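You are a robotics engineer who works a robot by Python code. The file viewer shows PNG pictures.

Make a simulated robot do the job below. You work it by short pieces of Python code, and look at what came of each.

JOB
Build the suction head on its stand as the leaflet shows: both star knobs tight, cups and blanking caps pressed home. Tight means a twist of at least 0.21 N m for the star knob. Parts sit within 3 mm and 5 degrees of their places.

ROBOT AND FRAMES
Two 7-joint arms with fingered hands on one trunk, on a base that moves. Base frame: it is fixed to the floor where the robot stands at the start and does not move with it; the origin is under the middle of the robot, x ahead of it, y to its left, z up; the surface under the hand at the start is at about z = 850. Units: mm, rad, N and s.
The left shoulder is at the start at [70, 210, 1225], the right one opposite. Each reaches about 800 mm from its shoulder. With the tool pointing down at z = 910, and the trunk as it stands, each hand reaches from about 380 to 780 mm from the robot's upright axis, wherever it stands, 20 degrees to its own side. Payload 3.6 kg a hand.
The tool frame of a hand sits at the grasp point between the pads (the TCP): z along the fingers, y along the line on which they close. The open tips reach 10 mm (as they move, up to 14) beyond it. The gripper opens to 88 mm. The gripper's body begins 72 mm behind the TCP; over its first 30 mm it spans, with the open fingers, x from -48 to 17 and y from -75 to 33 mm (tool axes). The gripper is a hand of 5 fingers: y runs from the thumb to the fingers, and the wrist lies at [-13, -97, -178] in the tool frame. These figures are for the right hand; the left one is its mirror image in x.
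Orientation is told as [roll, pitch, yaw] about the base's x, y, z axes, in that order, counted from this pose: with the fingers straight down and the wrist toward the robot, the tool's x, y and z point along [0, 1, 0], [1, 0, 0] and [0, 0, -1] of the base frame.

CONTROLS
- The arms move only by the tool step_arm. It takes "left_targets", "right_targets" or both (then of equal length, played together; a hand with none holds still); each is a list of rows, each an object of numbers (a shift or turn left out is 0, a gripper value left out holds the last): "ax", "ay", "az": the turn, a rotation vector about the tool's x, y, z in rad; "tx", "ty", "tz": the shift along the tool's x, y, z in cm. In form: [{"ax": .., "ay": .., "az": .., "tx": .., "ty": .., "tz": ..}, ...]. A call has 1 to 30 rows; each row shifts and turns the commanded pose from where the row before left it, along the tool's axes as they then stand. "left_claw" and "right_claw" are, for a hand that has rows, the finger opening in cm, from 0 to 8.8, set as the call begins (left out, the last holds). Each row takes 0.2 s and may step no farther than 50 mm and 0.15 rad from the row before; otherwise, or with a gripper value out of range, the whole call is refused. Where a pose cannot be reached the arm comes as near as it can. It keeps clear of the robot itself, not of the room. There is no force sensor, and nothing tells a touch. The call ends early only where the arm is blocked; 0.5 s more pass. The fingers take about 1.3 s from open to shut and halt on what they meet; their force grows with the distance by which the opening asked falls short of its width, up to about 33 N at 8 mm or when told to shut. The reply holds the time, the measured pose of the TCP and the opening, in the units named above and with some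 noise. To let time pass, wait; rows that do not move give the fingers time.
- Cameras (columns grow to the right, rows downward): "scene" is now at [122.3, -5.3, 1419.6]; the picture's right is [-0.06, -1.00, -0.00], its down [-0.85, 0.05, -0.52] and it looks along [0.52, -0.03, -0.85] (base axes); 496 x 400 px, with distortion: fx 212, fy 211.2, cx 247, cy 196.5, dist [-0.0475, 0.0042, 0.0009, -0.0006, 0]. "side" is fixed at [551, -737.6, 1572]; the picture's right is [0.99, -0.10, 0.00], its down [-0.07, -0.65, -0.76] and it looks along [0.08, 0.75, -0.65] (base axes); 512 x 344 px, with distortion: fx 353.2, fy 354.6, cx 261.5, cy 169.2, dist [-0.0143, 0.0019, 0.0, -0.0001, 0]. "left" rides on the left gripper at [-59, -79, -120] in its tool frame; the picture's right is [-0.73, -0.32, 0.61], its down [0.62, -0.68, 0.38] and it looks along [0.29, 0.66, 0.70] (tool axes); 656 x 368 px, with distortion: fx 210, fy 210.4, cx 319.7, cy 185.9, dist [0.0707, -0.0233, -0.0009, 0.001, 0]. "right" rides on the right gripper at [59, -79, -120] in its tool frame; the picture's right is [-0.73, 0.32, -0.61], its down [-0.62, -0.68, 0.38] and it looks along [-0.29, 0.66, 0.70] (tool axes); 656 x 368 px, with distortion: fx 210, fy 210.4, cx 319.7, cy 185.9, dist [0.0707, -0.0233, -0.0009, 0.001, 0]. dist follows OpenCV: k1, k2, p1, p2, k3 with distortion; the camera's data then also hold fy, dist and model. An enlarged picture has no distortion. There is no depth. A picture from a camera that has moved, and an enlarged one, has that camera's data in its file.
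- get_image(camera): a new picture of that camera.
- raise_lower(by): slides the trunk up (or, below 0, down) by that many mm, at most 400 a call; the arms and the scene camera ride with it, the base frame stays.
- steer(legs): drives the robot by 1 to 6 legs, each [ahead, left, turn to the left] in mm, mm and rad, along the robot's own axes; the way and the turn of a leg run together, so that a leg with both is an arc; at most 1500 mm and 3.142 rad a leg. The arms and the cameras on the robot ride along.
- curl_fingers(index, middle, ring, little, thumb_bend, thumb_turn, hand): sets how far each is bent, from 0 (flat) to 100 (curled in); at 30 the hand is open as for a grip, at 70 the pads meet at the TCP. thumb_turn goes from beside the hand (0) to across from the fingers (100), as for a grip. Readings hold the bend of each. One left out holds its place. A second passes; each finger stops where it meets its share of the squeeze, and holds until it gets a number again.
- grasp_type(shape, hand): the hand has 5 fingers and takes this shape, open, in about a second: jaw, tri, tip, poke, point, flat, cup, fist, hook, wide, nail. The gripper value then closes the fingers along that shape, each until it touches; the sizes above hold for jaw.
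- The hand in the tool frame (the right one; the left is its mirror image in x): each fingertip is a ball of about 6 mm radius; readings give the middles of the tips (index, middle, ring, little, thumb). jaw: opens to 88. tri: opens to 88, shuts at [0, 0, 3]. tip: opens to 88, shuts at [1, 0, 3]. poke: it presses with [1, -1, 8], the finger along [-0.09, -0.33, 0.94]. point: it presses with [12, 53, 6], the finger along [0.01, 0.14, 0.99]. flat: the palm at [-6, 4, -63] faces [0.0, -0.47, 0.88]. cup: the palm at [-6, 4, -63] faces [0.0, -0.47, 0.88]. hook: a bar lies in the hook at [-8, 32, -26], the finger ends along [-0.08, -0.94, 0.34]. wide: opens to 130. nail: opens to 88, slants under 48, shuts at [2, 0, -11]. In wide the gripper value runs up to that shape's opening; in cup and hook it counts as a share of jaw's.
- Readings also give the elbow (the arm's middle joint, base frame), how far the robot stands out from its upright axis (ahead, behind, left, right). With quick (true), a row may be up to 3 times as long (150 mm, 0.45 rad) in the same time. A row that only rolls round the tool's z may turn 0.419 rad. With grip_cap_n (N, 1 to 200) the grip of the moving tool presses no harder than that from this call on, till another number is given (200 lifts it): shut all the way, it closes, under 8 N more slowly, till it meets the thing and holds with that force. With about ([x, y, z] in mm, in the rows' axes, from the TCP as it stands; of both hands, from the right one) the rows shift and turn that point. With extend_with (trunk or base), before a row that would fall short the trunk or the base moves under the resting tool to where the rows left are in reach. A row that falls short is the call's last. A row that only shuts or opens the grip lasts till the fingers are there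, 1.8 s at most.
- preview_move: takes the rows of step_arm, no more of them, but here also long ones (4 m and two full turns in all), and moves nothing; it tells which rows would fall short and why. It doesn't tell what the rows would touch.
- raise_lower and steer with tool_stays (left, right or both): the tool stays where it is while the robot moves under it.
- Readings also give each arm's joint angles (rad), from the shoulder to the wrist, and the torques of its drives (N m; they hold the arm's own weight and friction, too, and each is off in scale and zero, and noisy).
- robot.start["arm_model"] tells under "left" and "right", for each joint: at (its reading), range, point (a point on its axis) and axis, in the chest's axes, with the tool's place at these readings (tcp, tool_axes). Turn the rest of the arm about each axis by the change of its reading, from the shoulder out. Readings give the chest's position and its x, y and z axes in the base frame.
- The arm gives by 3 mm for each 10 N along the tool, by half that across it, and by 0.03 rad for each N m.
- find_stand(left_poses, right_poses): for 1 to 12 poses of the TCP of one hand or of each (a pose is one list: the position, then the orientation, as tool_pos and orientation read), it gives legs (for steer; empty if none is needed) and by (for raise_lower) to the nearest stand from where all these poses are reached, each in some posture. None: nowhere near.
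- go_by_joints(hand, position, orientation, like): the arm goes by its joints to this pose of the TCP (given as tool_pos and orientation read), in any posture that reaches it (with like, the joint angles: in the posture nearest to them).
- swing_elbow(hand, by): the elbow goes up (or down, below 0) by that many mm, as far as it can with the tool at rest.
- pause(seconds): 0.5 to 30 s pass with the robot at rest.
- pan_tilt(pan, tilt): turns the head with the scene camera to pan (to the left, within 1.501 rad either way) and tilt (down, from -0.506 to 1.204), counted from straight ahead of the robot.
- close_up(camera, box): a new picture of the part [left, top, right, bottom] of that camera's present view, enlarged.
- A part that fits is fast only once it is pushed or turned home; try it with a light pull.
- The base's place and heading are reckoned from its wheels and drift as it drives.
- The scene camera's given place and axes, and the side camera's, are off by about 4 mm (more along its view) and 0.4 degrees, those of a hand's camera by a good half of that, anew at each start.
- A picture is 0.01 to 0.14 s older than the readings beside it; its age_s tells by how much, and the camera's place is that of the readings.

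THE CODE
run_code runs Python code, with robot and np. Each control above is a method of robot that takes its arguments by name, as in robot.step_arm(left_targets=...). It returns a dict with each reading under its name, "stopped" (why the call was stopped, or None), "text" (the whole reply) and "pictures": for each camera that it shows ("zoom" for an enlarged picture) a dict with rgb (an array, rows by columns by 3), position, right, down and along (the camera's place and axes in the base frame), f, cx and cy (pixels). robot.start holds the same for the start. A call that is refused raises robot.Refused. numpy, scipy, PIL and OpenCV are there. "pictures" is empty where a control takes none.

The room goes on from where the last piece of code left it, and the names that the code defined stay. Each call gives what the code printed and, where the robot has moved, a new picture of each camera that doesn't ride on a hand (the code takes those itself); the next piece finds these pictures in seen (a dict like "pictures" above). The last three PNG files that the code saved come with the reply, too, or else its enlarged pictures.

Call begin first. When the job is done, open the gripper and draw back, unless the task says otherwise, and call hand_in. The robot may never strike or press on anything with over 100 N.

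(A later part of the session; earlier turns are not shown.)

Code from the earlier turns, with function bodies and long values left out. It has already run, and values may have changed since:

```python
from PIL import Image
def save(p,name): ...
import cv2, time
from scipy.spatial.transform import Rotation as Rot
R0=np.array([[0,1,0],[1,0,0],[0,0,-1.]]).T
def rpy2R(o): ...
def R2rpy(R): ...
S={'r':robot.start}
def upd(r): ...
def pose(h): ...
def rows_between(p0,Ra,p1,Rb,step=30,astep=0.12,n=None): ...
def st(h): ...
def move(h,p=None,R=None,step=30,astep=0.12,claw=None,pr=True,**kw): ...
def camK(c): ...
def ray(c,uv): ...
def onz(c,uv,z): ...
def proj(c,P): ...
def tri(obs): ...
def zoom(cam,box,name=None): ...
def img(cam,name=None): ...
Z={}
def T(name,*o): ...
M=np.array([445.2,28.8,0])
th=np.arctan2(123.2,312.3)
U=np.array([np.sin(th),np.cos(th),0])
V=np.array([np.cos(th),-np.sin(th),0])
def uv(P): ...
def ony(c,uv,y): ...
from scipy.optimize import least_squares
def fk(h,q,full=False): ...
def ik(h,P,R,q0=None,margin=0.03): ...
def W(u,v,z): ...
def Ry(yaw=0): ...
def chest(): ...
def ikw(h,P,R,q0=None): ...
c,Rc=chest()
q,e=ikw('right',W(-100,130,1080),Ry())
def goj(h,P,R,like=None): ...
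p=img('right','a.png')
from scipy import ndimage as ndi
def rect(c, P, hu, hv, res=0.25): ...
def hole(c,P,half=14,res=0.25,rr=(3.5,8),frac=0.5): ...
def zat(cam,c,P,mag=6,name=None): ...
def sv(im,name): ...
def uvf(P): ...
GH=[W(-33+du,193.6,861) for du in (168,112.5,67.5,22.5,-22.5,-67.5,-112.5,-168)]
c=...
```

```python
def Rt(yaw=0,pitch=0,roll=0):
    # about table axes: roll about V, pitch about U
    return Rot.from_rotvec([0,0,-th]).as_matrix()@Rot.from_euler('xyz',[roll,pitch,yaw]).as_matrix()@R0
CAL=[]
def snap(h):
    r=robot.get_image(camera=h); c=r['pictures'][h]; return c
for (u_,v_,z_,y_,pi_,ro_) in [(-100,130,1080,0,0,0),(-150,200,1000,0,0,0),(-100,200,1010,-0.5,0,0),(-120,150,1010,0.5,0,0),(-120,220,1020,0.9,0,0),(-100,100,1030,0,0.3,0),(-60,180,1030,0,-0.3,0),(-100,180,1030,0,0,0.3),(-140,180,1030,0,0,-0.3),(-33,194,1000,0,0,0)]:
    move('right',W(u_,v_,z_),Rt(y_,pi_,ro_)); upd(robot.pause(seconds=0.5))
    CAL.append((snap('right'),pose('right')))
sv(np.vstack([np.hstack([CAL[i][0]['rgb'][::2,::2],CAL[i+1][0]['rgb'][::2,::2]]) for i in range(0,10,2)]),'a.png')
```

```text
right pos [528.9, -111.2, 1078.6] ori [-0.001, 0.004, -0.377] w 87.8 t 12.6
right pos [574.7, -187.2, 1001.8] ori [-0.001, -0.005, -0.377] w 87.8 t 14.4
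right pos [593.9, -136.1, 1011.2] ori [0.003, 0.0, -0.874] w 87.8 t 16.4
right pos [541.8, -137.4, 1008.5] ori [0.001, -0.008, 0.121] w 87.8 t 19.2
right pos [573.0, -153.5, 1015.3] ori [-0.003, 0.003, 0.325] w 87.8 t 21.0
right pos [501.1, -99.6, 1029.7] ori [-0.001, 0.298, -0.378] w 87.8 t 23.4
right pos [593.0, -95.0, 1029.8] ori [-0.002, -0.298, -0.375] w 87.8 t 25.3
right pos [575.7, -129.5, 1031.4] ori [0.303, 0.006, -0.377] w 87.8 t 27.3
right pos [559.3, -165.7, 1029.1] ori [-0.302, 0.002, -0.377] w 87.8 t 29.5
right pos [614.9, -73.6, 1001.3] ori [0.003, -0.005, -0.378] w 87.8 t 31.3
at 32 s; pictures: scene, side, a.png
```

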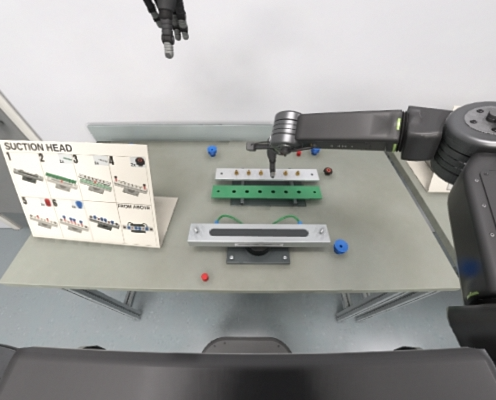

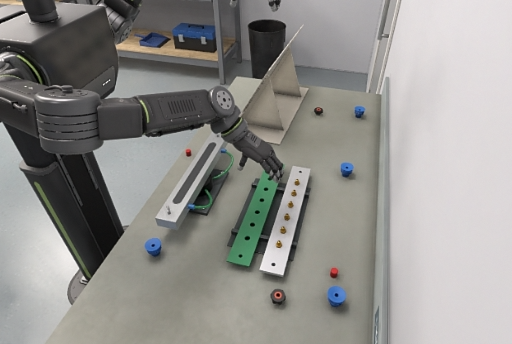

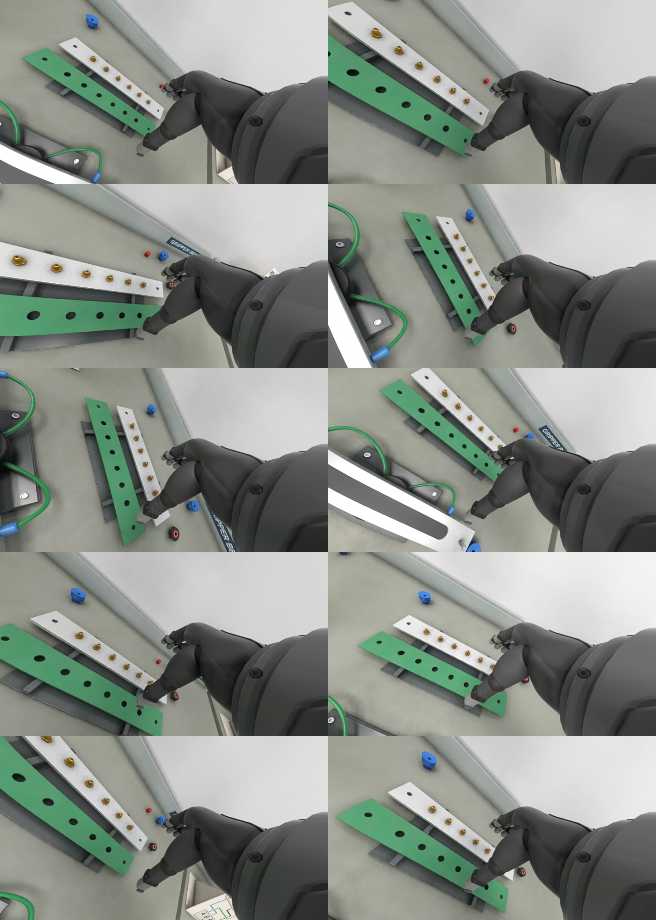

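```python
GH=[W(-31+du,193,868) for du in (168,112.5,67.5,22.5,-22.5,-67.5,-112.5,-168)]+[W(-36+168,275,872),W(-36-168,275,872)]
obs=[]
for i,(c,ps) in enumerate(CAL):
    for j,P in enumerate(GH):
        u_=proj(c,P)
        if not(8<u_[0]<648 and 8<u_[1]<360): continue
        b=hole(c,P,half=15,rr=(5.7,7.3) if 1<=j<=6 else (3.7,5.4))
        if b is not None: obs.append((i,j,proj(c,b[0])))
print(len(obs))
def corr(c,x):
    # x: camera-frame shift (3) and rotation (3), optionally focal scale
    K,d,Rm,t=camK(c); c2=dict(c); R2=Rot.from_rotvec(x[3:6]).as_matrix()@Rm
    c2['position']=t+Rm.T@x[:3]; c2['right'],c2['down'],c2['along']=R2
    return c2
def f(x):
    cs=[corr(c,x[:6]) for c,_ in CAL]; Ps=x[6:36].reshape(10,3)
    r=[proj(cs[i],Ps[j])-u_ for i,j,u_ in obs]
    return np.r_[np.ravel(r),x[:3]/2.5*0.3,x[3:6]/0.005*0.3]
s=least_squares(f,np.r_[np.zeros(6),np.ravel(GH)],loss='soft_l1',f_scale=0.5,x_scale=np.r_[1,1,1,.003,.003,.003,np.ones(30)])
print(s.x[:3],s.x[3:6]*1000); 
for P in s.x[6:].reshape(10,3): print(uvf(P).round(1))
res=s.fun[:-6].reshape(-1,2); print(res.std(0))
for i in range(10): 
    rr=np.array([res[k] for k,o in enumerate(obs) if o[0]==i]); print(i,len(rr),rr.mean(0),rr.std(0))
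```

```text
80
[-1.114  0.584 -2.414] [-2.148 -5.655  1.431]
[138.1 191.5 872. ]
[ 83.7 191.8 871.5]
[ 39.  192.  871.5]
[ -5.7 192.2 871.8]
[-51.4 192.4 872. ]
[-96.2 192.9 871.4]
[-141.2  193.1  871.3]
[-195.4  193.1  872.6]
[133.8 273.4 875.9]
[-199.2  273.8  878.8]
[0.41  0.504]
0 10 [-0.273  0.017] [0.059 0.093]
1 8 [-0.14   0.017] [0.154 0.228]
2 6 [-0.084 -0.706] [0.081 0.276]
3 8 [ 0.69  -0.191] [0.214 0.182]
4 9 [-0.067 -0.12 ] [0.068 0.125]
5 8 [ 0.18  -0.085] [0.361 0.134]
6 9 [ 0.143 -0.163] [0.121 0.154]
7 8 [0.457 0.346] [0.09  0.071]
8 7 [0.036 1.383] [0.071 0.221]
9 7 [-0.811  0.067] [0.068 0.221]
at 32 s; pictures: none, as the robot has not moved
```

```python
XR=s.x[:6].copy(); GHm=s.x[6:].reshape(10,3).copy()
def claw(h,w,n=1,**kw):
    r=upd(robot.step_arm(**{h+'_targets':[{'tx':0}]*n,h+'_claw':w/10},**kw)); print(h,'w',r[h+'_width'],r[h+'_fingertips'],r[h+'_bend']); return r
for shp in ('jaw','tri'):
    upd(robot.grasp_type(shape=shp,hand='right'))
    for w in (70,55,30,14): claw('right',w); st('right')
claw('right',55)
c=seen['side']; zat('side',c,pose('right')[0]+[0,0,40],4,'a.png'); img('right','b.png'); zat('scene',seen['scene'],pose('right')[0]+[0,0,40],4,'c.png')
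```

```text
right w 70.8 [[5.0, 39.1, 3.9], [-9.0, 40.6, 3.5], [-23.0, 41.8, 0.2], [-35.4, 41.1, -12.8], [-0.1, -35.2, 3.9]] [40.0, 39.0, 38.0, 41.0, 38.0, 99.0]
right pos [614.8, -73.9, 1001.8] ori [0.004, -0.006, -0.379] w 70.8 t 33.9
right w 53.8 [[4.4, 32.9, 3.7], [-9.4, 32.8, 2.6], [-22.7, 34.1, -0.4], [-36.2, 35.2, -10.2], [0.0, -32.7, 3.0]] [45.0, 46.0, 45.0, 45.0, 46.0, 99.0]
right pos [614.8, -73.9, 1001.8] ori [0.004, -0.006, -0.379] w 53.8 t 35.1
right w 29.1 [[5.7, 20.3, 4.0], [-8.7, 21.4, 3.2], [-23.1, 20.8, -0.5], [-35.7, 23.1, -9.2], [-0.5, -20.8, 1.9]] [57.0, 56.0, 56.0, 56.0, 57.0, 100.0]
right pos [614.8, -73.9, 1001.8] ori [0.004, -0.006, -0.379] w 29.1 t 36.5
right w 12.1 [[4.5, 13.0, 4.7], [-9.5, 12.5, 3.4], [-22.5, 12.5, -1.0], [-35.8, 14.3, -9.6], [0.6, -14.0, 2.8]] [63.0, 63.0, 64.0, 63.0, 65.0, 100.0]
right pos [614.8, -73.9, 1001.8] ori [0.004, -0.006, -0.379] w 12.1 t 38.1
right w 70.2 [[7.2, 40.5, 3.8], [-7.1, 41.2, 3.0], [-21.0, -5.9, -46.0], [-30.7, -6.2, -51.6], [-0.1, -40.8, 1.7]] [37.0, 38.0, 95.0, 96.0, 39.0, 98.0]
right pos [614.8, -73.9, 1001.8] ori [0.004, -0.006, -0.379] w 70.2 t 40.4
right w 54.7 [[7.5, 33.7, 3.0], [-7.4, 32.9, 2.9], [-21.0, -5.9, -46.0], [-30.7, -6.2, -51.6], [-0.1, -35.2, 1.6]] [45.0, 45.0, 95.0, 96.0, 46.0, 99.0]
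right pos [614.8, -73.9, 1001.8] ori [0.004, -0.006, -0.379] w 54.7 t 41.5
right w 30.0 [[7.9, 19.6, 3.2], [-7.4, 21.0, 2.3], [-21.0, -5.9, -46.0], [-30.7, -6.2, -51.6], [0.0, -21.5, 1.8]] [57.0, 57.0, 95.0, 96.0, 57.0, 100.0]
right pos [614.8, -73.9, 1001.8] ori [0.004, -0.006, -0.379] w 30.0 t 42.9
right w 14.5 [[7.1, 12.7, 3.0], [-8.3, 12.5, 2.4], [-21.4, -5.5, -47.2], [-30.7, -6.2, -51.6], [-0.5, -13.1, 2.2]] [64.0, 64.0, 95.0, 96.0, 64.0, 100.0]
right pos [614.8, -73.9, 1001.8] ori [0.004, -0.006, -0.379] w 14.5 t 44.5
right w 53.0 [[7.5, 33.0, 3.3], [-6.5, 32.6, 3.2], [-21.4, -5.5, -47.2], [-30.7, -6.2, -51.6], [0.2, -34.3, 2.3]] [46.0, 45.0, 95.0, 96.0, 46.0, 100.0]
at 46 s; pictures: scene, side, a.png, b.png, c.png
```

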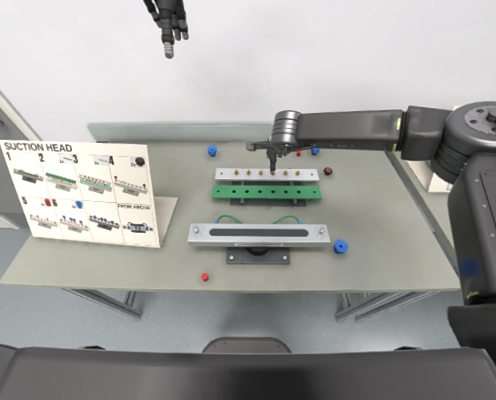

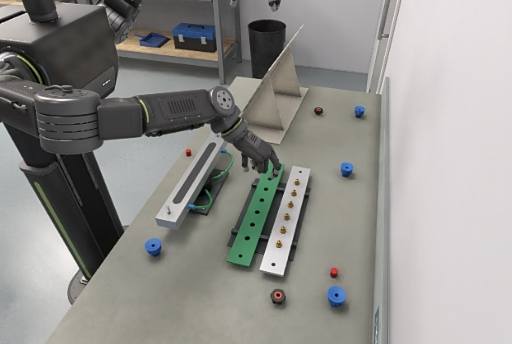

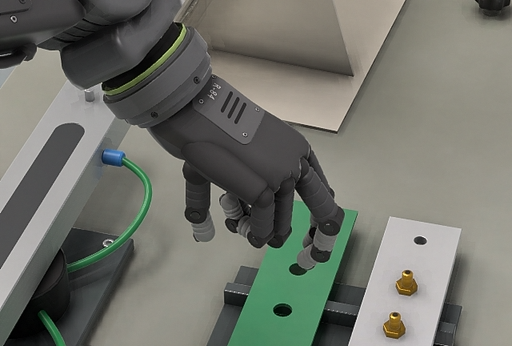

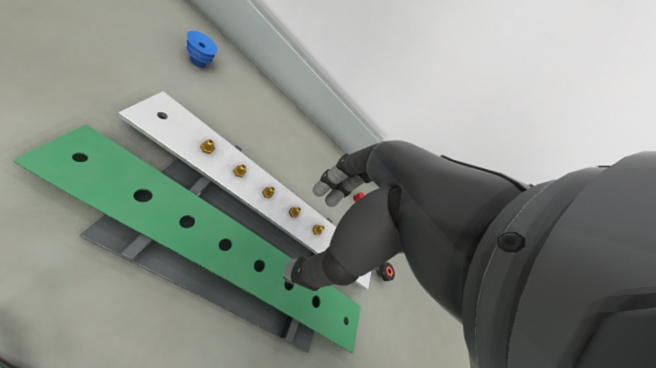

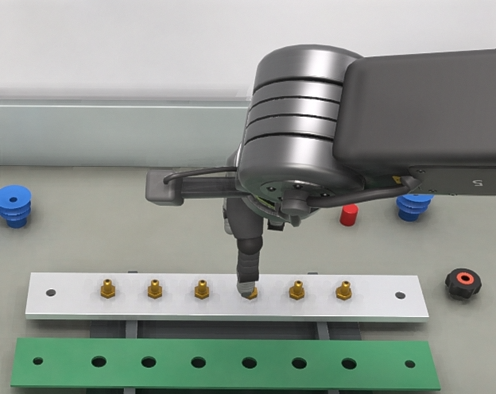

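```python
claw('right',70)
def cz(h,P,mag=6,name=None):
    c=snap(h); return zat(h,c,P,mag,name)
SL=W(168,0,952);SR=W(-168,0,952)
ST=[]
move('right',W(-33,150,1050),Rt())
for P,(u_,v_,z_,y_) in [(SL,(60,30,1040,0)),(SL,(100,-10,1030,0.3)),(SL,(0,0,1030,0)),(SR,(-100,20,1040,-0.4)),(SR,(-220,20,1040,0)),(SR,(-300,0,1030,0))]:
    move('right',W(u_,v_,z_),Rt(y_)); upd(robot.pause(seconds=0.5))
    c=snap('right'); z=zat('right',c,P,5); ST.append((P,c,z))
sv(np.vstack([np.hstack([ST[i][2]['rgb'],ST[i+3][2]['rgb']]) for i in range(3)]),'a.png')
for P,c,z in ST: print(proj(corr(z,XR),P))
```

```text
right w 69.3 [[7.1, 40.4, 3.6], [-7.2, 40.9, 2.7], [-21.4, -5.5, -47.2], [-30.7, -6.2, -51.6], [-0.3, -42.5, 2.5]] [39.0, 38.0, 95.0, 96.0, 38.0, 99.0]
right pos [572.5, -55.9, 1048.9] ori [-0.003, 0.003, -0.37] w 69.4 t 47.4
right pos [497.3, 74.2, 1038.4] ori [-0.006, -0.003, -0.38] w 69.4 t 49.2
right pos [471.9, 126.4, 1030.5] ori [0.006, -0.002, -0.071] w 69.4 t 51.2
right pos [447.4, 25.7, 1031.9] ori [-0.003, 0.002, -0.379] w 69.4 t 53.1
right pos [425.9, -69.1, 1037.9] ori [0.008, 0.003, -0.777] w 69.4 t 55.0
right pos [383.9, -186.0, 1042.9] ori [-0.002, -0.006, -0.377] w 69.4 t 57.8
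right pos [335.2, -249.2, 1029.9] ori [0.003, 0.004, -0.377] w 69.4 t 59.8
[336.642 181.027]
[325.253 184.962]
[355.815 189.294]
[326.403 184.654]
[327.393 180.684]
[336.052 187.727]
at 60 s; pictures: scene, side, a.png
```

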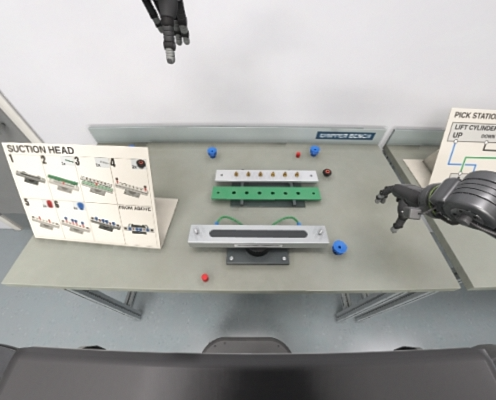

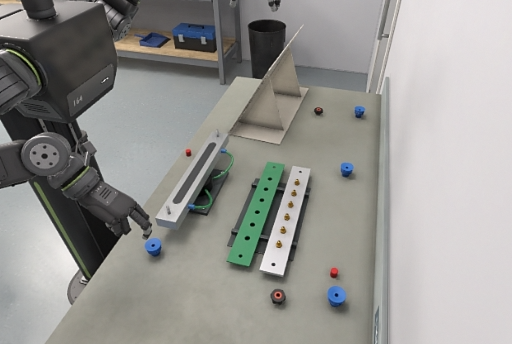

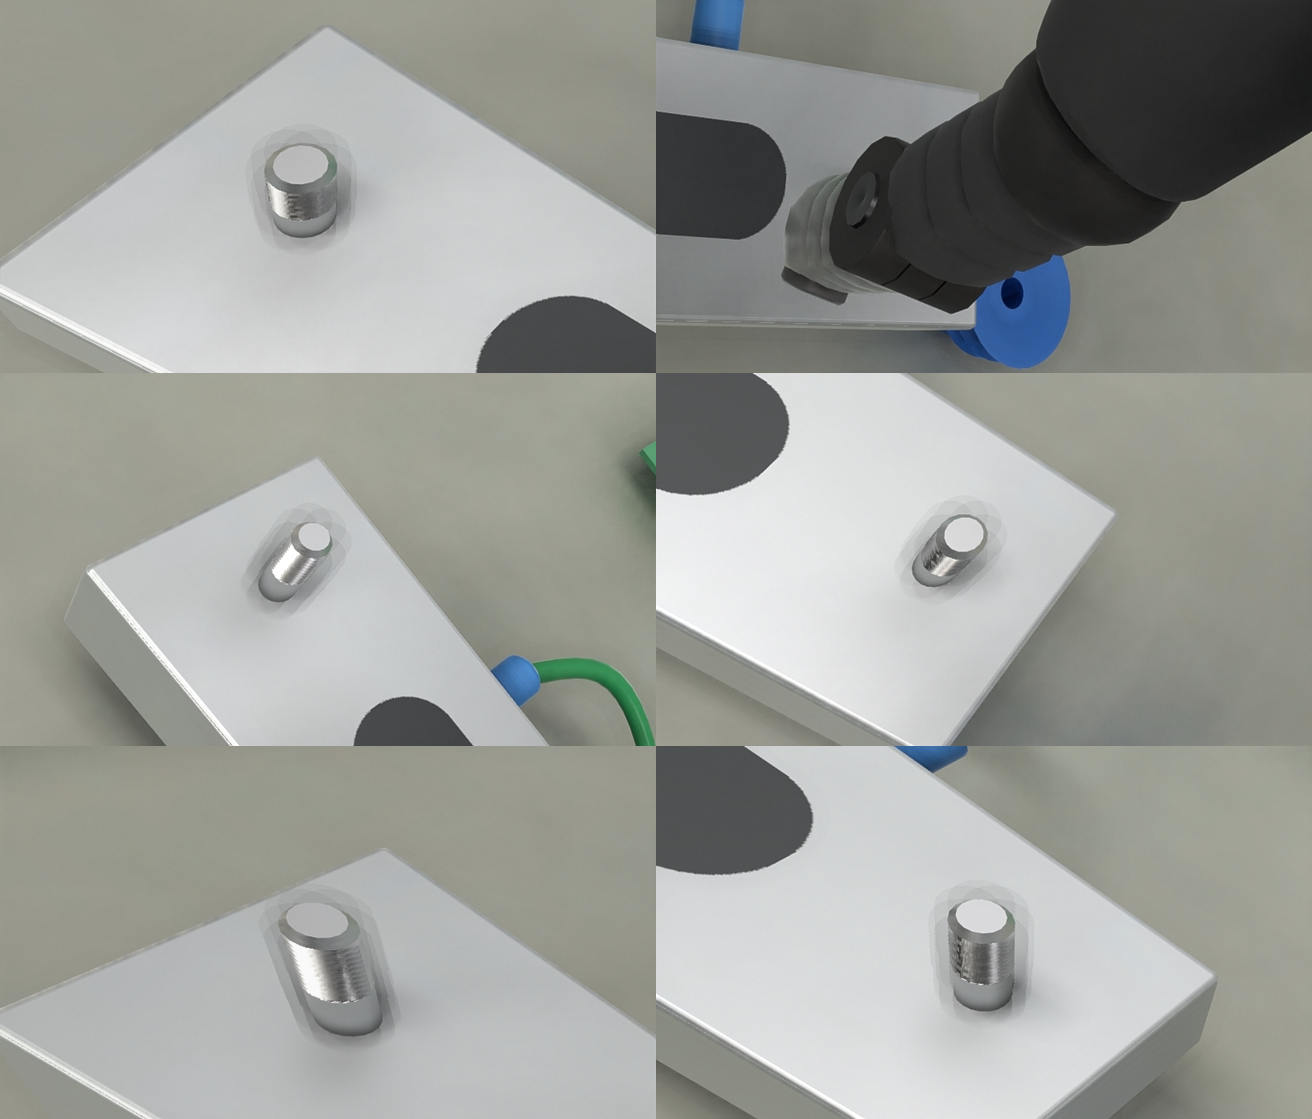

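```python
zz=[corr(z,XR) for _,_,z in ST]
def TT(name,*o):
    P,res=tri(list(o)); print(name,uvf(P).round(1),res.round(1)); return P
SLh=TT('SL',(zz[0],(301,164)),(zz[1],(314,164)),(zz[2],(316,174)))
SRh=TT('SR',(zz[4],(308,161)),(zz[5],(325,170)))
LFh=TT('LF',(zz[0],(326,27)),(zz[1],(318,85)),(zz[2],(385,102)))
RFh=TT('RF',(zz[3],(322,95)),(zz[4],(459,140)),(zz[5],(560,230)))
print(S['r']['chest position'])
c=img('scene');d=img('side')
Z['sL']=zat('scene',c,W(168,0,940),6);Z['sR']=zat('scene',c,W(-168,0,940),6)
Z['dL']=zat('side',d,W(168,0,935),6);Z['dR']=zat('side',d,W(-168,0,935),6)
Z['sG']=zat('scene',c,W(-30,200,870),3.5);Z['dG']=zat('side',d,W(-30,200,865),2.7)
sv(np.hstack([Z['sL']['rgb'],Z['sR']['rgb']]),'a.png');sv(np.hstack([Z['dL']['rgb'],Z['dR']['rgb']]),'b.png')
print(Z['sL']['rgb'].shape,Z['dL']['rgb'].shape)
```

```text
SL [172.4  -0.7 952.8] [0.3 1.  1.1]
SR [-163.6    2.5  948.3] [0.4 0.4]
LF [193.1  26.1 927.1] [0.4 1.  1. ]
RF [-185.5   27.6  926. ] [1.3 1.2 1.3]
[76.2, 205.7, 1231.2]
(394, 496, 3) (346, 512, 3)
at 60 s; pictures: a.png, b.png
```

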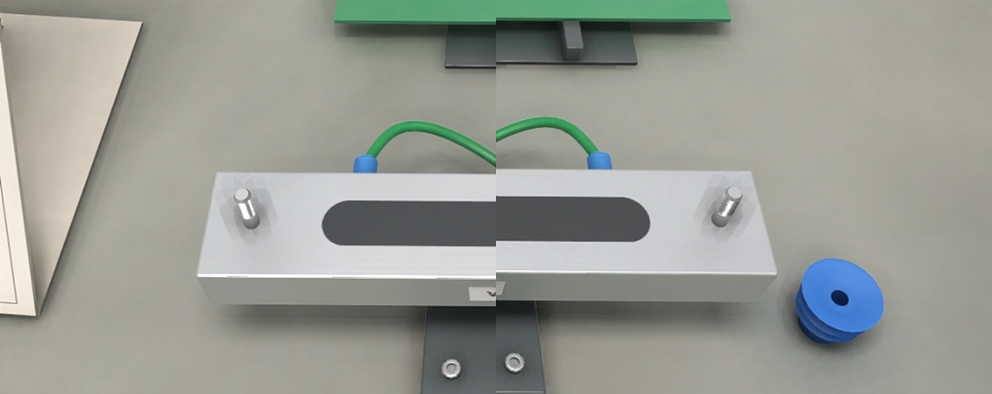

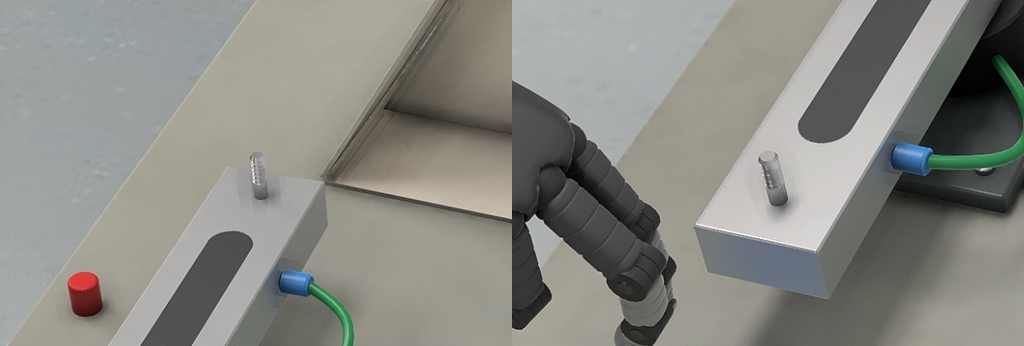

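```python
# points: 0-7 gasket holes, 8-9 plate holes, 10 SL, 11 SR, 12 LF, 13 RF, 14 LN, 15 RN
P0=np.vstack([GHm,SLh,SRh,LFh,RFh,W(193,-28,926),W(-185,-27,926)])
grp=[0]*8+[1,1,2,2,3,3,3,3]
O=[]  # (cam, type, viewidx, pt, uv, sigma)
for i,j,u_ in obs: O.append((CAL[i][0],'r',i,j,u_,0.25))
for k,j,u_ in [(0,10,(301,164)),(1,10,(314,164)),(2,10,(316,174)),(4,11,(308,161)),(5,11,(325,170)),(0,12,(326,27)),(1,12,(318,85)),(2,12,(385,102)),(3,13,(322,95)),(4,13,(459,140)),(5,13,(560,230)),(1,14,(88,196))]:
    O.append((ST[k][2],'r',10+k,j,np.array(u_,float),2))
for k,j,u_ in [('sL',10,(242,194)),('sL',12,(217,172)),('sL',14,(198,274)),('sR',11,(238,192)),('sR',13,(255,171)),('sR',15,(280,272))]: O.append((Z[k],'s',0,j,np.array(u_,float),1))
for k,j,u_ in [('dL',10,(256,155)),('dL',12,(325,181)),('dL',14,(226,168)),('dR',11,(255,157)),('dR',15,(183,226)),('dR',13,(304,251))]: O.append((Z[k],'d',0,j,np.array(u_,float),1))
for k,ty in (('sG','s'),('dG','d')):
    for j in range(10):
        P=GHm[j].copy(); 
        if ty=='d': P[2]-=9
        b=hole(Z[k],P,half=18,rr=(5.7,7.3) if 1<=j<=6 else (3.9,5.4))
        if b is not None: O.append((Z[k],ty,0,j,proj(Z[k],b[0]),0.4))
        else: print('miss',k,j)
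def unpack(x):
    X={'r':x[:6],'s':x[6:12],'d':x[12:18]}; Ps=np.c_[x[18:50].reshape(16,2),x[50:54][grp]]; nv=x[54:].reshape(16,6); return X,Ps,nv
def f(x):
    X,Ps,nv=unpack(x); cache={}; r=[]
    for c,ty,vi,j,u_,sg in O:
        if id(c) not in cache: cache[id(c)]=corr(c,X[ty]+(nv[vi] if ty=='r' else 0))
        r.append((proj(cache[id(c)],Ps[j])-u_)/sg)
    return np.r_[np.ravel(r),x[:3]/2.5,x[3:6]/.005,x[6:9]/6,x[9:12]/.008,x[12:15]/10,x[15:18]/.012,(nv[:,:3]/0.7).ravel(),(nv[:,3:]/0.002).ravel()]
x0=np.r_[XR,np.zeros(12),P0[:,:2].ravel(),871,876,951,926,np.zeros(96)]
sc6=np.r_[1,1,1,.003,.003,.003]
s=least_squares(f,x0,loss='soft_l1',x_scale=np.r_[np.tile(sc6,3),np.ones(36),np.tile(sc6,16)],max_nfev=20)
XC,PS,nv=unpack(s.x)
for k in XC: print(k,XC[k][:3],XC[k][3:]*1000)
for P in PS: print(uvf(P).round(1))
res=s.fun[:2*len(O)].reshape(-1,2)
for o,r_ in zip(O,res):
    if o[1]!='r': print(o[1],o[3],(r_*o[5]).round(1),end='; ')
print(nv[:,:3].std(0),nv[:,3:].std(0))
```

```text
miss sG 9
r [-0.481 -0.139 -2.25 ] [-0.497 -0.086  0.093]
s [-1.368 -6.108 -8.605] [-0.61   1.519  3.377]
d [ 3.833 -8.237  4.359] [-0.097  4.598 -1.87 ]
[140.7 191.9 870. ]
[ 85.6 192.  870. ]
[ 40.5 192.3 870. ]
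[ -4.5 192.5 870. ]
[-50.5 192.7 870. ]
[-95.6 192.9 870. ]
[-140.6  193.1  870. ]
[-195.7  193.5  870. ]
[135.9 273.9 874.6]
[-200.5  275.6  874.6]
[173.3  -0.9 952.6]
[-162.9    0.8  952.6]
[194.7  26.1 926.1]
[-183.9   27.9  926.1]
[194.1 -28.3 926.1]
[-184.1  -25.7  926.1]
s 10 [-0.2 -0.4]; s 12 [ 0.7 -0.4]; s 14 [-0.1  0.4]; s 11 [0.1 0.1]; s 13 [-0.4 -0.1]; s 15 [0.3 0. ]; d 10 [ 0.5 -0.1]; d 12 [-2.   0.8]; d 14 [ 0.9 -1.1]; d 11 [-0.  -0.1]; d 15 [ 0.1 -0.2]; d 13 [-0.5  1.2]; s 0 [0. 0.]; s 1 [0. 0.]; s 2 [-0.1  0.1]; s 3 [-0.1  0.1]; s 4 [-0. -0.]; s 5 [-0.  0.]; s 6 [ 0. -0.]; s 7 [ 0.1 -0. ]; s 8 [-0.1 -0. ]; d 0 [-0.   0.2]; d 1 [-0.1  0. ]; d 2 [-0.1 -0. ]; d 3 [-0. -0.]; d 4 [ 0. -0.]; d 5 [-0.  -0.1]; d 6 [ 0.  -0.1]; d 7 [ 0.1 -0. ]; d 8 [0.1 0.1]; d 9 [ 0.1 -0.1]; [0.449 0.419 0.271] [0.001 0.001 0.001]
at 60 s; pictures: none, as the robot has not moved
```

```python
M=(PS[10]+PS[11])/2; M[2]=0; d_=PS[10]-PS[11]; th=np.arctan2(d_[0],d_[1]); U=np.array([np.sin(th),np.cos(th),0]); V=np.array([np.cos(th),-np.sin(th),0])
print(M,th,[uvf(PS[i]).round(1) for i in (0,7,8,9,10,11)])
CT={'right':'r','scene':'s','side':'d','left':'l'}; XC['l']=np.zeros(6)
def cimg(cam,name=None): return corr(img(cam,name),XC[CT[cam]])
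def czoom(cam,P,mag=6,name=None,c=None):
    if c is None: c=cimg(cam)
    return corr(zat(cam,c,P,mag,name),XC[CT[cam]])
def tori(R): return Rot.from_matrix(Rot.from_rotvec([0,0,th]).as_matrix()@R@R0.T).as_euler('xyz')
def st(h):
    p,R=pose(h); r=S['r']; print(h,'uvz',uvf(p).round(1),'rpy',tori(R).round(4),'w',r[h+'_width'],'t',r['time_s'])
GC=(PS[0]+PS[7])/2; g=uvf(GC); print(g)
move('right',W(-250,100,1050),Rt()); move('right',W(g[0],g[1],1000),Rt()); move('right',W(g[0],g[1],900),Rt(),step=20)
for i in range(3): upd(robot.pause(seconds=0.5)); st('right')
for i in range(3): move('right',W(g[0],g[1],900),Rt())
czoom('side',W(g[0],g[1],890),5,'a.png'); czoom('right',W(g[0],g[1],880),2,'b.png')
```

```text
[447.073  33.682   0.   ] 0.3704163223276917 [array([134.4, 192.6, 870. ]), array([-202. ,  192.4,  870. ]), array([129.2, 274.6, 874.6]), array([-207.2,  274.6,  874.6]), array([168.1,   0. , 952.6]), array([-168.1,   -0. ,  952.6])]
[-33.792 192.531 870.041]
right uvz [-249.5   99.  1048.2] rpy [0.002 0.001 0.005] w 69.4 t 61.6
right uvz [ -31.7  194.5 1000. ] rpy [-0.004 -0.005 -0.005] w 69.4 t 63.9
right uvz [-35.  192.8 899.4] rpy [-0.003 -0.003  0.001] w 69.4 t 65.5
right uvz [-34.8 192.6 899.6] rpy [-0.003 -0.003  0.001] w 69.4 t 66.0
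right uvz [-34.9 192.5 899.7] rpy [-0.003 -0.003  0.001] w 69.4 t 66.5
right uvz [-34.9 192.5 899.7] rpy [-0.003 -0.003  0.001] w 69.4 t 67.0
right uvz [-35.2 192.7 899.3] rpy [0.006 0.006 0.002] w 69.4 t 68.1
right uvz [-34.2 192.3 901.1] rpy [-0.002  0.     0.   ] w 69.4 t 68.6
right uvz [-33.  193.7 900.4] rpy [-0.004  0.     0.   ] w 69.4 t 69.2
at 69 s; pictures: scene, side, a.png, b.png
```

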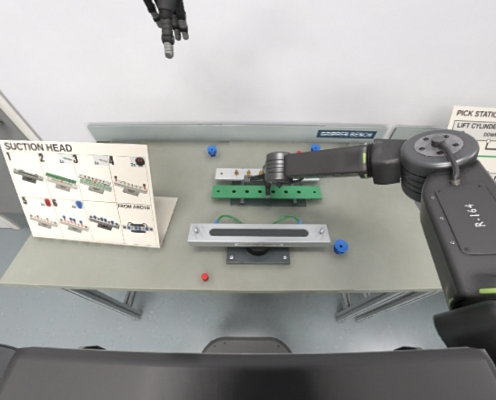

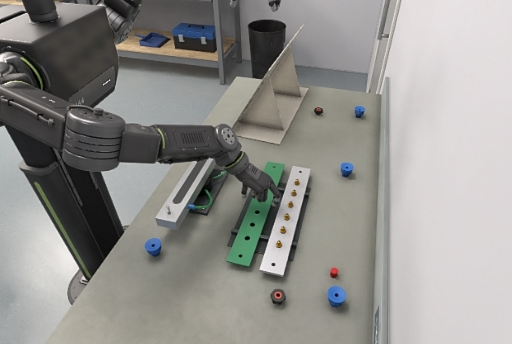

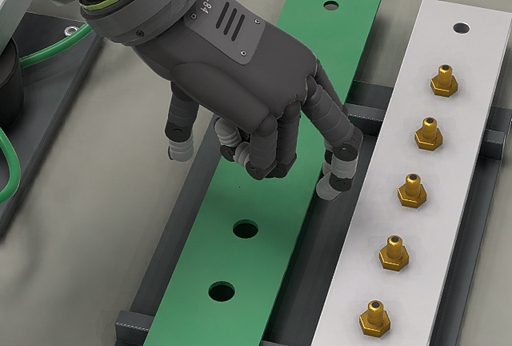

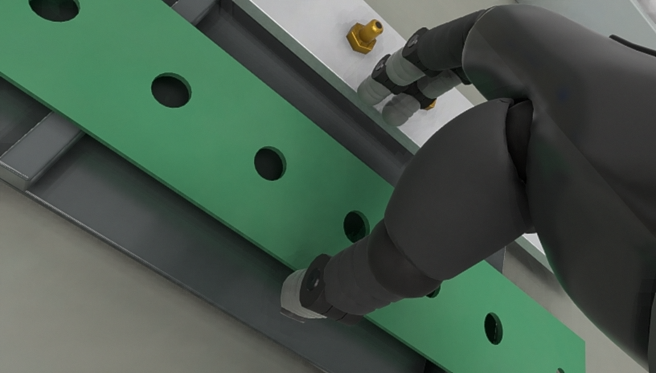

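```python
def rel(h,du=0,dv=0,dz=0,rot=(0,0,0),n=1,pr=True,**kw):
    # shift commanded pose in table axes; rot = (about V, about U, about Z)
    p0,Ra=pose(h); d=du*U+dv*V+np.array([0,0,dz]); rv=rot[0]*V+rot[1]*U+np.array([0,0,rot[2]])
    rows=rows_between(p0,Ra,p0+d,Rot.from_rotvec(rv).as_matrix()@Ra,n=n)
    r=upd(robot.step_arm(**{h+'_targets':rows},**kw))
    if pr: st(h)
    return r
for i in range(3): rel('right')
for i in range(4): rel('right',du=0.05)
for i in range(4): rel('right',du=-0.5)
for i in range(4): rel('right',dz=-2)
def tips(h):
    p,R=pose(h); return p+np.array(S['r'][h+'_fingertips'])@R.T
def draw(c,Ps,name=None,rad=6):
    im=np.ascontiguousarray(c['rgb']).copy()
    for P in np.atleast_2d(Ps):
        u_=proj(c,P); dist=np.dot(P-c['position'],c['along'])
        cv2.circle(im,(int(round(u_[0]*16)),int(round(u_[1]*16))),int(16*rad*c['f']/dist),(255,255,0),1,cv2.LINE_AA,4)
    if name: sv(im,name)
    return im
draw(czoom('side',W(g[0],g[1],890),6),tips('right'),'a.png');draw(czoom('right',W(g[0],g[1],890),2),tips('right'),'b.png');
```

```text
right uvz [-33.  193.7 900.2] rpy [-0.004  0.     0.   ] w 69.4 t 69.5
right uvz [-33.  193.6 900.2] rpy [-0.004  0.     0.   ] w 69.4 t 69.8
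right uvz [-33.1 193.7 900.2] rpy [-0.004  0.     0.   ] w 69.4 t 70.1
right uvz [-33.1 193.7 900.2] rpy [-0.002  0.     0.   ] w 69.4 t 70.4
right uvz [-33.1 193.7 900.2] rpy [-0.002  0.     0.   ] w 69.4 t 70.7
right uvz [-33.1 193.7 900.2] rpy [-0.002  0.     0.   ] w 69.4 t 71.0
right uvz [-33.1 193.7 900.2] rpy [-0.002  0.     0.   ] w 69.4 t 71.3
right uvz [-34.5 192.6 899.7] rpy [-0.002  0.    -0.001] w 69.4 t 71.9
right uvz [-34.6 192.6 899.8] rpy [-0.002  0.     0.   ] w 69.4 t 72.1
right uvz [-34.4 191.9 898.9] rpy [-0.002  0.    -0.001] w 69.4 t 72.7
right uvz [-34.4 191.9 899. ] rpy [-0.002  0.     0.   ] w 69.4 t 72.9
right uvz [-35.6 194.  896.2] rpy [-0.004  0.     0.   ] w 69.4 t 73.5
right uvz [-35.8 192.5 894.9] rpy [-0.004  0.     0.   ] w 69.4 t 74.0
right uvz [-35.4 193.4 893.6] rpy [-0.004  0.     0.   ] w 69.4 t 74.5
right uvz [-35.  192.7 891.6] rpy [-0.004  0.     0.   ] w 69.4 t 75.0
at 75 s; pictures: scene, side, a.png, b.png
```

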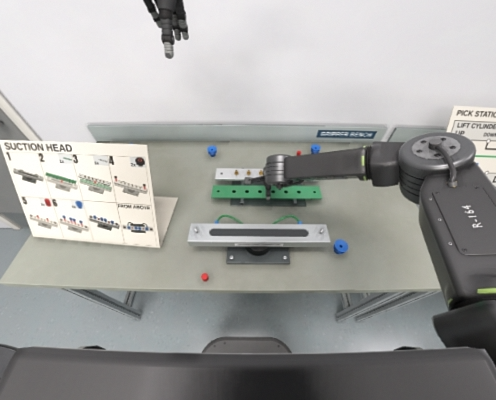

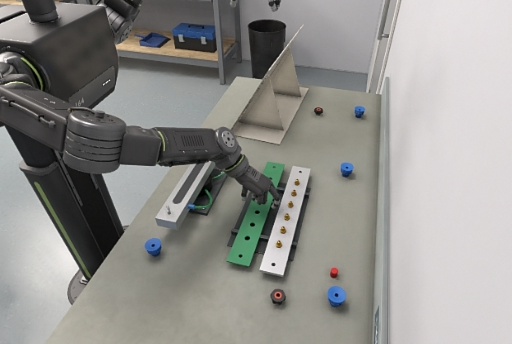

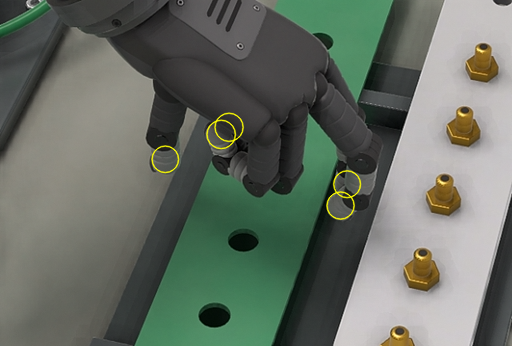

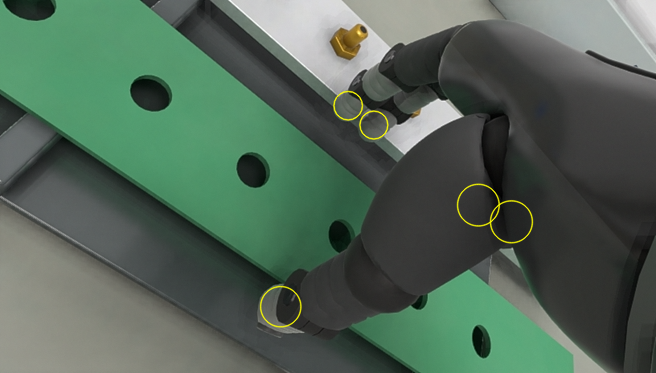

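```python
claw('right',65)
move('right',W(g[0],g[1],880),Rt(),step=6);move('right',W(g[0],g[1],871),Rt(),step=5)
print([uvf(t).round(1) for t in tips('right')])
draw(czoom('side',W(g[0],g[1],880),6),tips('right')[[0,1,4]],'a.png');draw(czoom('right',W(g[0],g[1],870),2.5),tips('right')[[0,1,4]],'b.png');
```

```text
right w 64.8 [[6.7, 37.3, 3.1], [-6.8, 37.7, 2.9], [-21.4, -5.5, -47.2], [-30.7, -6.2, -51.6], [0.1, -39.5, 2.4]] [41.0, 40.0, 95.0, 96.0, 40.0, 99.0]
right uvz [-33.8 193.  879.7] rpy [ 0.005  0.    -0.008] w 64.8 t 76.3
right uvz [-34.3 190.9 871.5] rpy [ 0.005 -0.001  0.   ] w 64.8 t 77.2
[array([-27.6, 228.2, 868.5]), array([-41.1, 228.6, 868.6]), array([-55.9, 185.4, 918.6]), array([-65.3, 184.7, 922.9]), array([-34.2, 151.4, 869.1])]
at 77 s; pictures: scene, side, a.png, b.png
```

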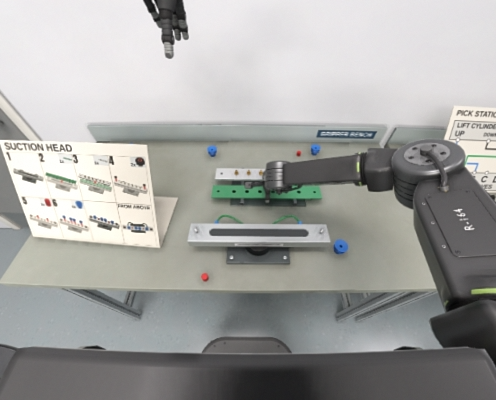

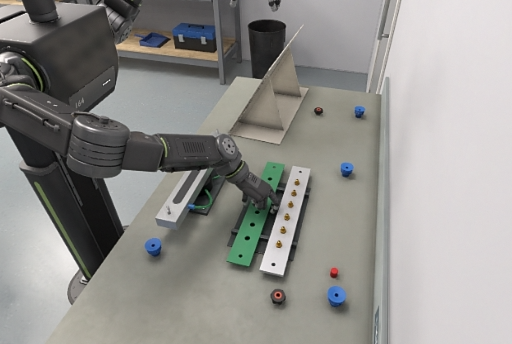

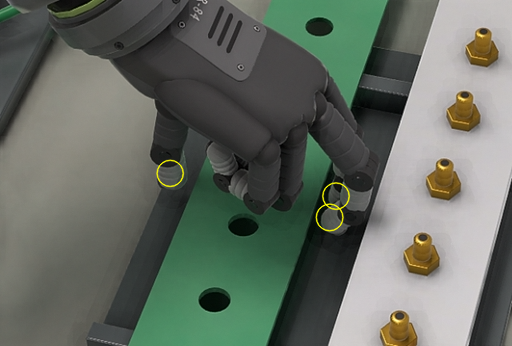

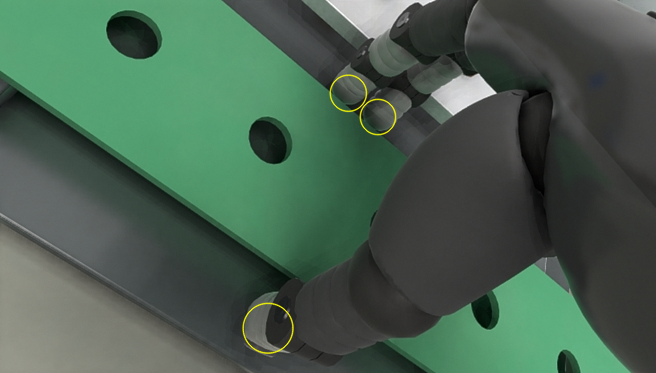

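```python
rel('right',dv=1.5,dz=-0.6)
claw('right',0,grip_cap_n=15); upd(robot.pause(seconds=0.5)); st('right'); print(S['r']['right_fingertips'])
rel('right',dz=15,n=5); print(S['r']['right_fingertips'])
c=cimg('right','a.png'); czoom('side',W(g[0],g[1],880),2.6,'b.png');
```

```text
right uvz [-34.4 193.2 870.1] rpy [-0.005 -0.001  0.001] w 64.8 t 78.0
right w 42.6 [[6.2, 29.4, 3.2], [-6.4, 24.6, 2.3], [-20.9, -5.9, -49.4], [-29.8, -7.5, -53.9], [-0.3, -27.2, 1.5]] [50.0, 54.0, 97.0, 98.0, 51.0, 100.0]
right uvz [-34.5 193.1 870.4] rpy [-0.005  0.001  0.001] w 27.7 t 79.7
[[7.3, 17.7, 2.2], [-6.9, 11.3, -0.1], [-21.7, -5.7, -52.2], [-30.4, -6.6, -56.9], [-1.5, -22.3, 1.8]]
right uvz [-34.  193.3 886. ] rpy [-0.005  0.001  0.001] w 8.8 t 81.4
[[6.6, 4.3, 1.1], [-7.8, 8.0, 2.1], [-21.0, -5.0, -56.1], [-30.4, -5.2, -59.5], [-1.1, -5.3, 0.4]]
at 81 s; pictures: scene, side, a.png, b.png
```

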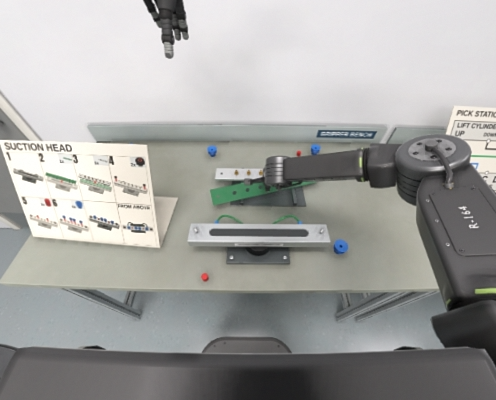

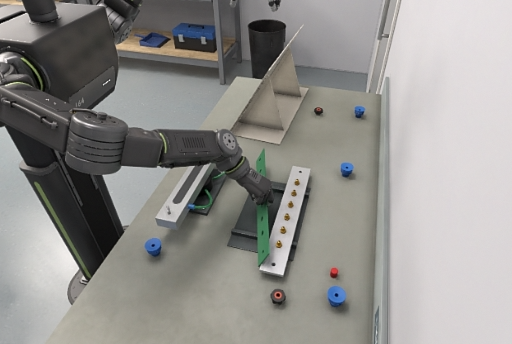

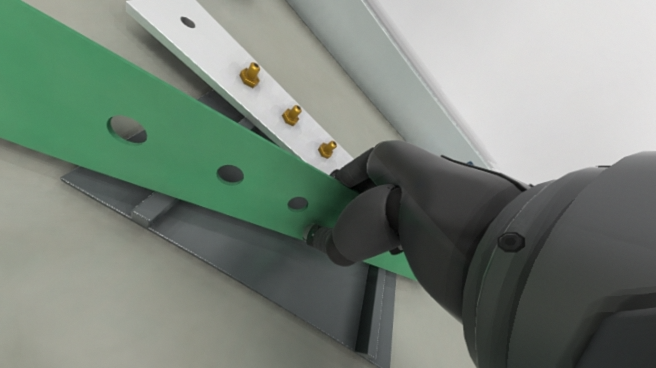

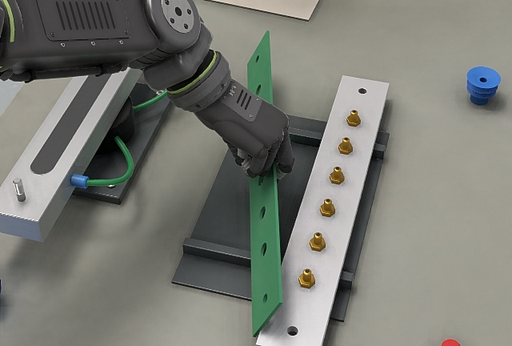

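```python
A=czoom('side',W(-150,220,890),5,'a.png'); B=czoom('side',W(80,170,890),5,'b.png'); C=czoom('scene',W(-30,200,885),3.6,'c.png')
print(S['r']['text'])
```

```text
time_s: 81.4
left_tool_pos: [621.9, 127.9, 1329.6]
left_orientation: [0.001, 0.003, -0.366]
left_width: 87.5
left_shape: jaw
left_bend: [30.0, 30.0, 30.0, 30.0, 30.0, 97.0]
left_fingertips: [[-5.3, 49.3, 2.3], [8.9, 50.1, 3.1], [23.5, 50.3, -0.3], [36.3, 47.8, -15.8], [-0.3, -49.8, 0.4]]
left_joint angles: [2.557, 0.508, -2.059, 1.529, 1.892, -1.279, 0.899]
left_joint torques: [10.05, -2.04, 2.87, -3.28, -0.65, 0.22, -0.01]
left_elbow: [415.5, 440.3, 1453.1]
right_tool_pos: [614.9, -68.0, 886.0]
right_orientation: [-0.005, 0.001, -0.369]
right_width: 8.8
right_shape: tri
right_bend: [71.0, 70.0, 100.0, 100.0, 66.0, 100.0]
right_fingertips: [[6.6, 4.3, 1.1], [-7.8, 8.0, 2.1], [-21.0, -5.0, -56.1], [-30.4, -5.2, -59.5], [-1.1, -5.3, 0.4]]
right_joint angles: [1.55, 0.36, -2.065, 1.484, -2.304, 0.916, -1.588]
right_joint torques: [14.93, 0.03, 6.27, -0.58, -0.39, 0.03, -0.05]
right_elbow: [310.0, -197.9, 1205.0]
right joints allow a turn about the tool's z of: [1.396, -0.524]
trunk travel left (down, up): [-761.0, 179.0]
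robot x, y, heading: [77.5, 209.1, -0.368]
stands out: [646.0, 267.0, 415.0, 370.0]
chest position: [78.1, 206.6, 1223.9]
chest axes: [[0.9334, -0.3588, -0.0032], [0.3588, 0.9334, -0.0002], [0.0031, -0.001, 1.0]]
head pan, tilt: [0.002, 0.899]
at 81 s; pictures: a.png, b.png, c.png
```

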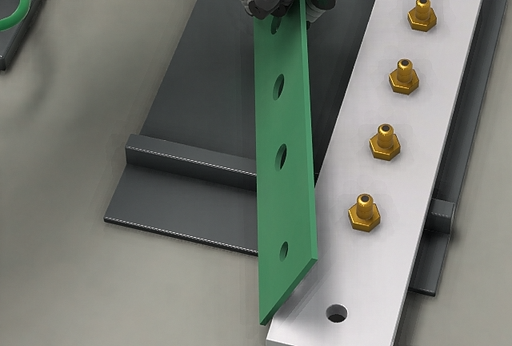

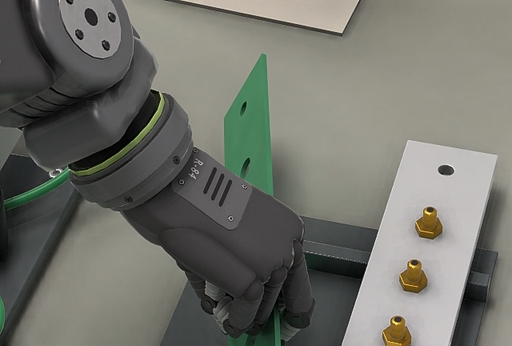

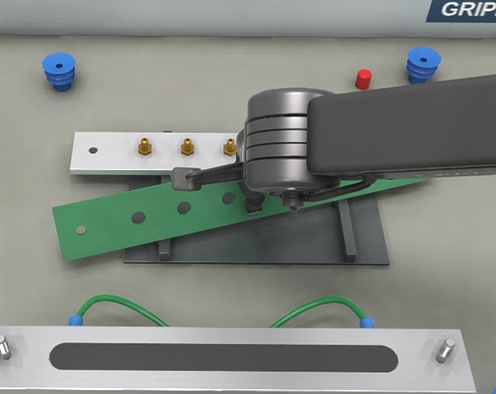

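```python
HU=[168.2,113.1,68,23,-23,-68,-113.1,-168.2]
def TB(): return np.array([V,U,[0,0,1.]]).T   # columns: V,U,Z (right-handed)
def fitpose(obs,x0):
    # local coords (v,u,z); x = u,v,z, roll(about V), pitch(about U), yaw
    def P(x,l): return W(*x[:3])+TB()@Rot.from_euler('yxz',[x[4],x[3],x[5]]).apply([l[1],l[0],l[2]])
    s=least_squares(lambda x:np.ravel([proj(c,P(x,l))-np.array(u_) for c,l,u_ in obs]),x0,x_scale=[1,1,1,.01,.01,.01])
    print('pose',s.x.round(3),'res',s.fun.round(1)); return s.x,(lambda l:P(s.x,l))
x,PF=fitpose([(A,(-189,-27.3,0),(261,324)),(A,(-189,27.3,0),(311,259)),(A,(HU[7],0,0),(284,251)),(A,(HU[6],0,0),(280,157)),(A,(HU[5],0,0),(279,86)),
 (B,(189,27.3,0),(261,54)),(B,(189,-27.3,0),(224,119)),(B,(HU[0],0,0),(243,106)),(B,(HU[1],0,0),(246,166)),
 (C,(189,27.3,0),(52,208)),(C,(189,-27.3,0),(64,261)),(C,(HU[0],0,0),(81,230)),(C,(HU[1],0,0),(138,217)),(C,(HU[2],0,0),(184,207)),(C,(HU[3],0,0),(228,198))],[-34,193,895,0,-0.8,0.25])
for l in [(189,-27.3,0),(189,27.3,0),(-189,-27.3,0),(-189,27.3,0),(0,-27.3,0),(0,27.3,0)]: print(l,uvf(PF(l)).round(1))
o=PF((0,0,0));Rg=np.array([PF(l)-o for l in np.eye(3)])
for t in tips('right'): print((Rg@(t-o)).round(1))
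print(uvf(hole(A,PS[9])[0]),uvf(hole(B,PS[8])[0]))
```

```text
pose [-33.038 197.496 895.314   0.011  -1.138   0.294] res [-0.2 -2.1 -0.1 -1.3  0.1  1.3  0.9  0.9 -0.5  1.2 -0.2 -0.3  0.2 -2.2 -0.   1.3 -1.   1.7  0.9  0.  -0.3 -1.2 -0.5 -0.4 -0.1  0.2 -0.4  0.3  0.1 -0.3]
(189, -27.3, 0) [144.8 131.7 872.6]
(189, 27.3, 0) [150.9 153.8 922.2]
(-189, -27.3, 0) [-217.   241.2  868.4]
(-189, 27.3, 0) [-210.9  263.3  918. ]
(0, -27.3, 0) [-36.1 186.4 870.5]
(0, 27.3, 0) [-30.  208.5 920.1]
[ 5.2 -8.8 -5.9]
[-9.6 -9.8 -5.7]
[-17.6  36.4  33.4]
[-26.5  38.4  37.5]
[  0.6 -12.9   4.8]
[-207.215  274.69   874.555] [129.073 274.807 874.555]
at 81 s; pictures: none, as the robot has not moved
```

```python
print('rails',uvf(onz(C,(165,252),867)),uvf(onz(C,(349,254),867)),uvf(onz(A,(127,142),867)),uvf(onz(A,(105,220),853)))
p0,Ra=pose('right')
edge_t=Ra.T@(PF((0,-27.3,-3))-p0); Rg_t=Ra.T@Rg.T
rel('right',dz=8,dv=-5,n=4)
p1,Rb=pose('right'); Rn=Rot.from_rotvec([0,0,-0.294]).as_matrix()@Rot.from_rotvec(-0.011*V).as_matrix()@Ra
move('right',W(-34,158,880)-Rn@edge_t,Rn,step=5,astep=0.04)
A=czoom('side',W(-150,180,890),5,'a.png'); B=czoom('side',W(80,170,890),5,'b.png'); C=czoom('scene',W(-30,200,885),3.6,'c.png')
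print(S['r']['right_fingertips'])
```

```text
rails [ 49.587 145.999 867.   ] [-127.102  145.292  867.   ] [-130.932  145.469  867.   ] [-170.441  146.593  853.   ]
right uvz [-34.1 188.9 893.8] rpy [-0.005 -0.001  0.001] w 7.0 t 82.7
right uvz [-34.6 161.3 896.8] rpy [-0.01   0.001 -0.294] w 7.0 t 84.9
[[6.9, 5.0, 2.2], [-6.7, 7.6, 1.2], [-21.0, -5.0, -56.1], [-30.4, -5.2, -59.5], [-0.5, -7.9, 1.0]]
at 85 s; pictures: scene, side, a.png, b.png, c.png
```

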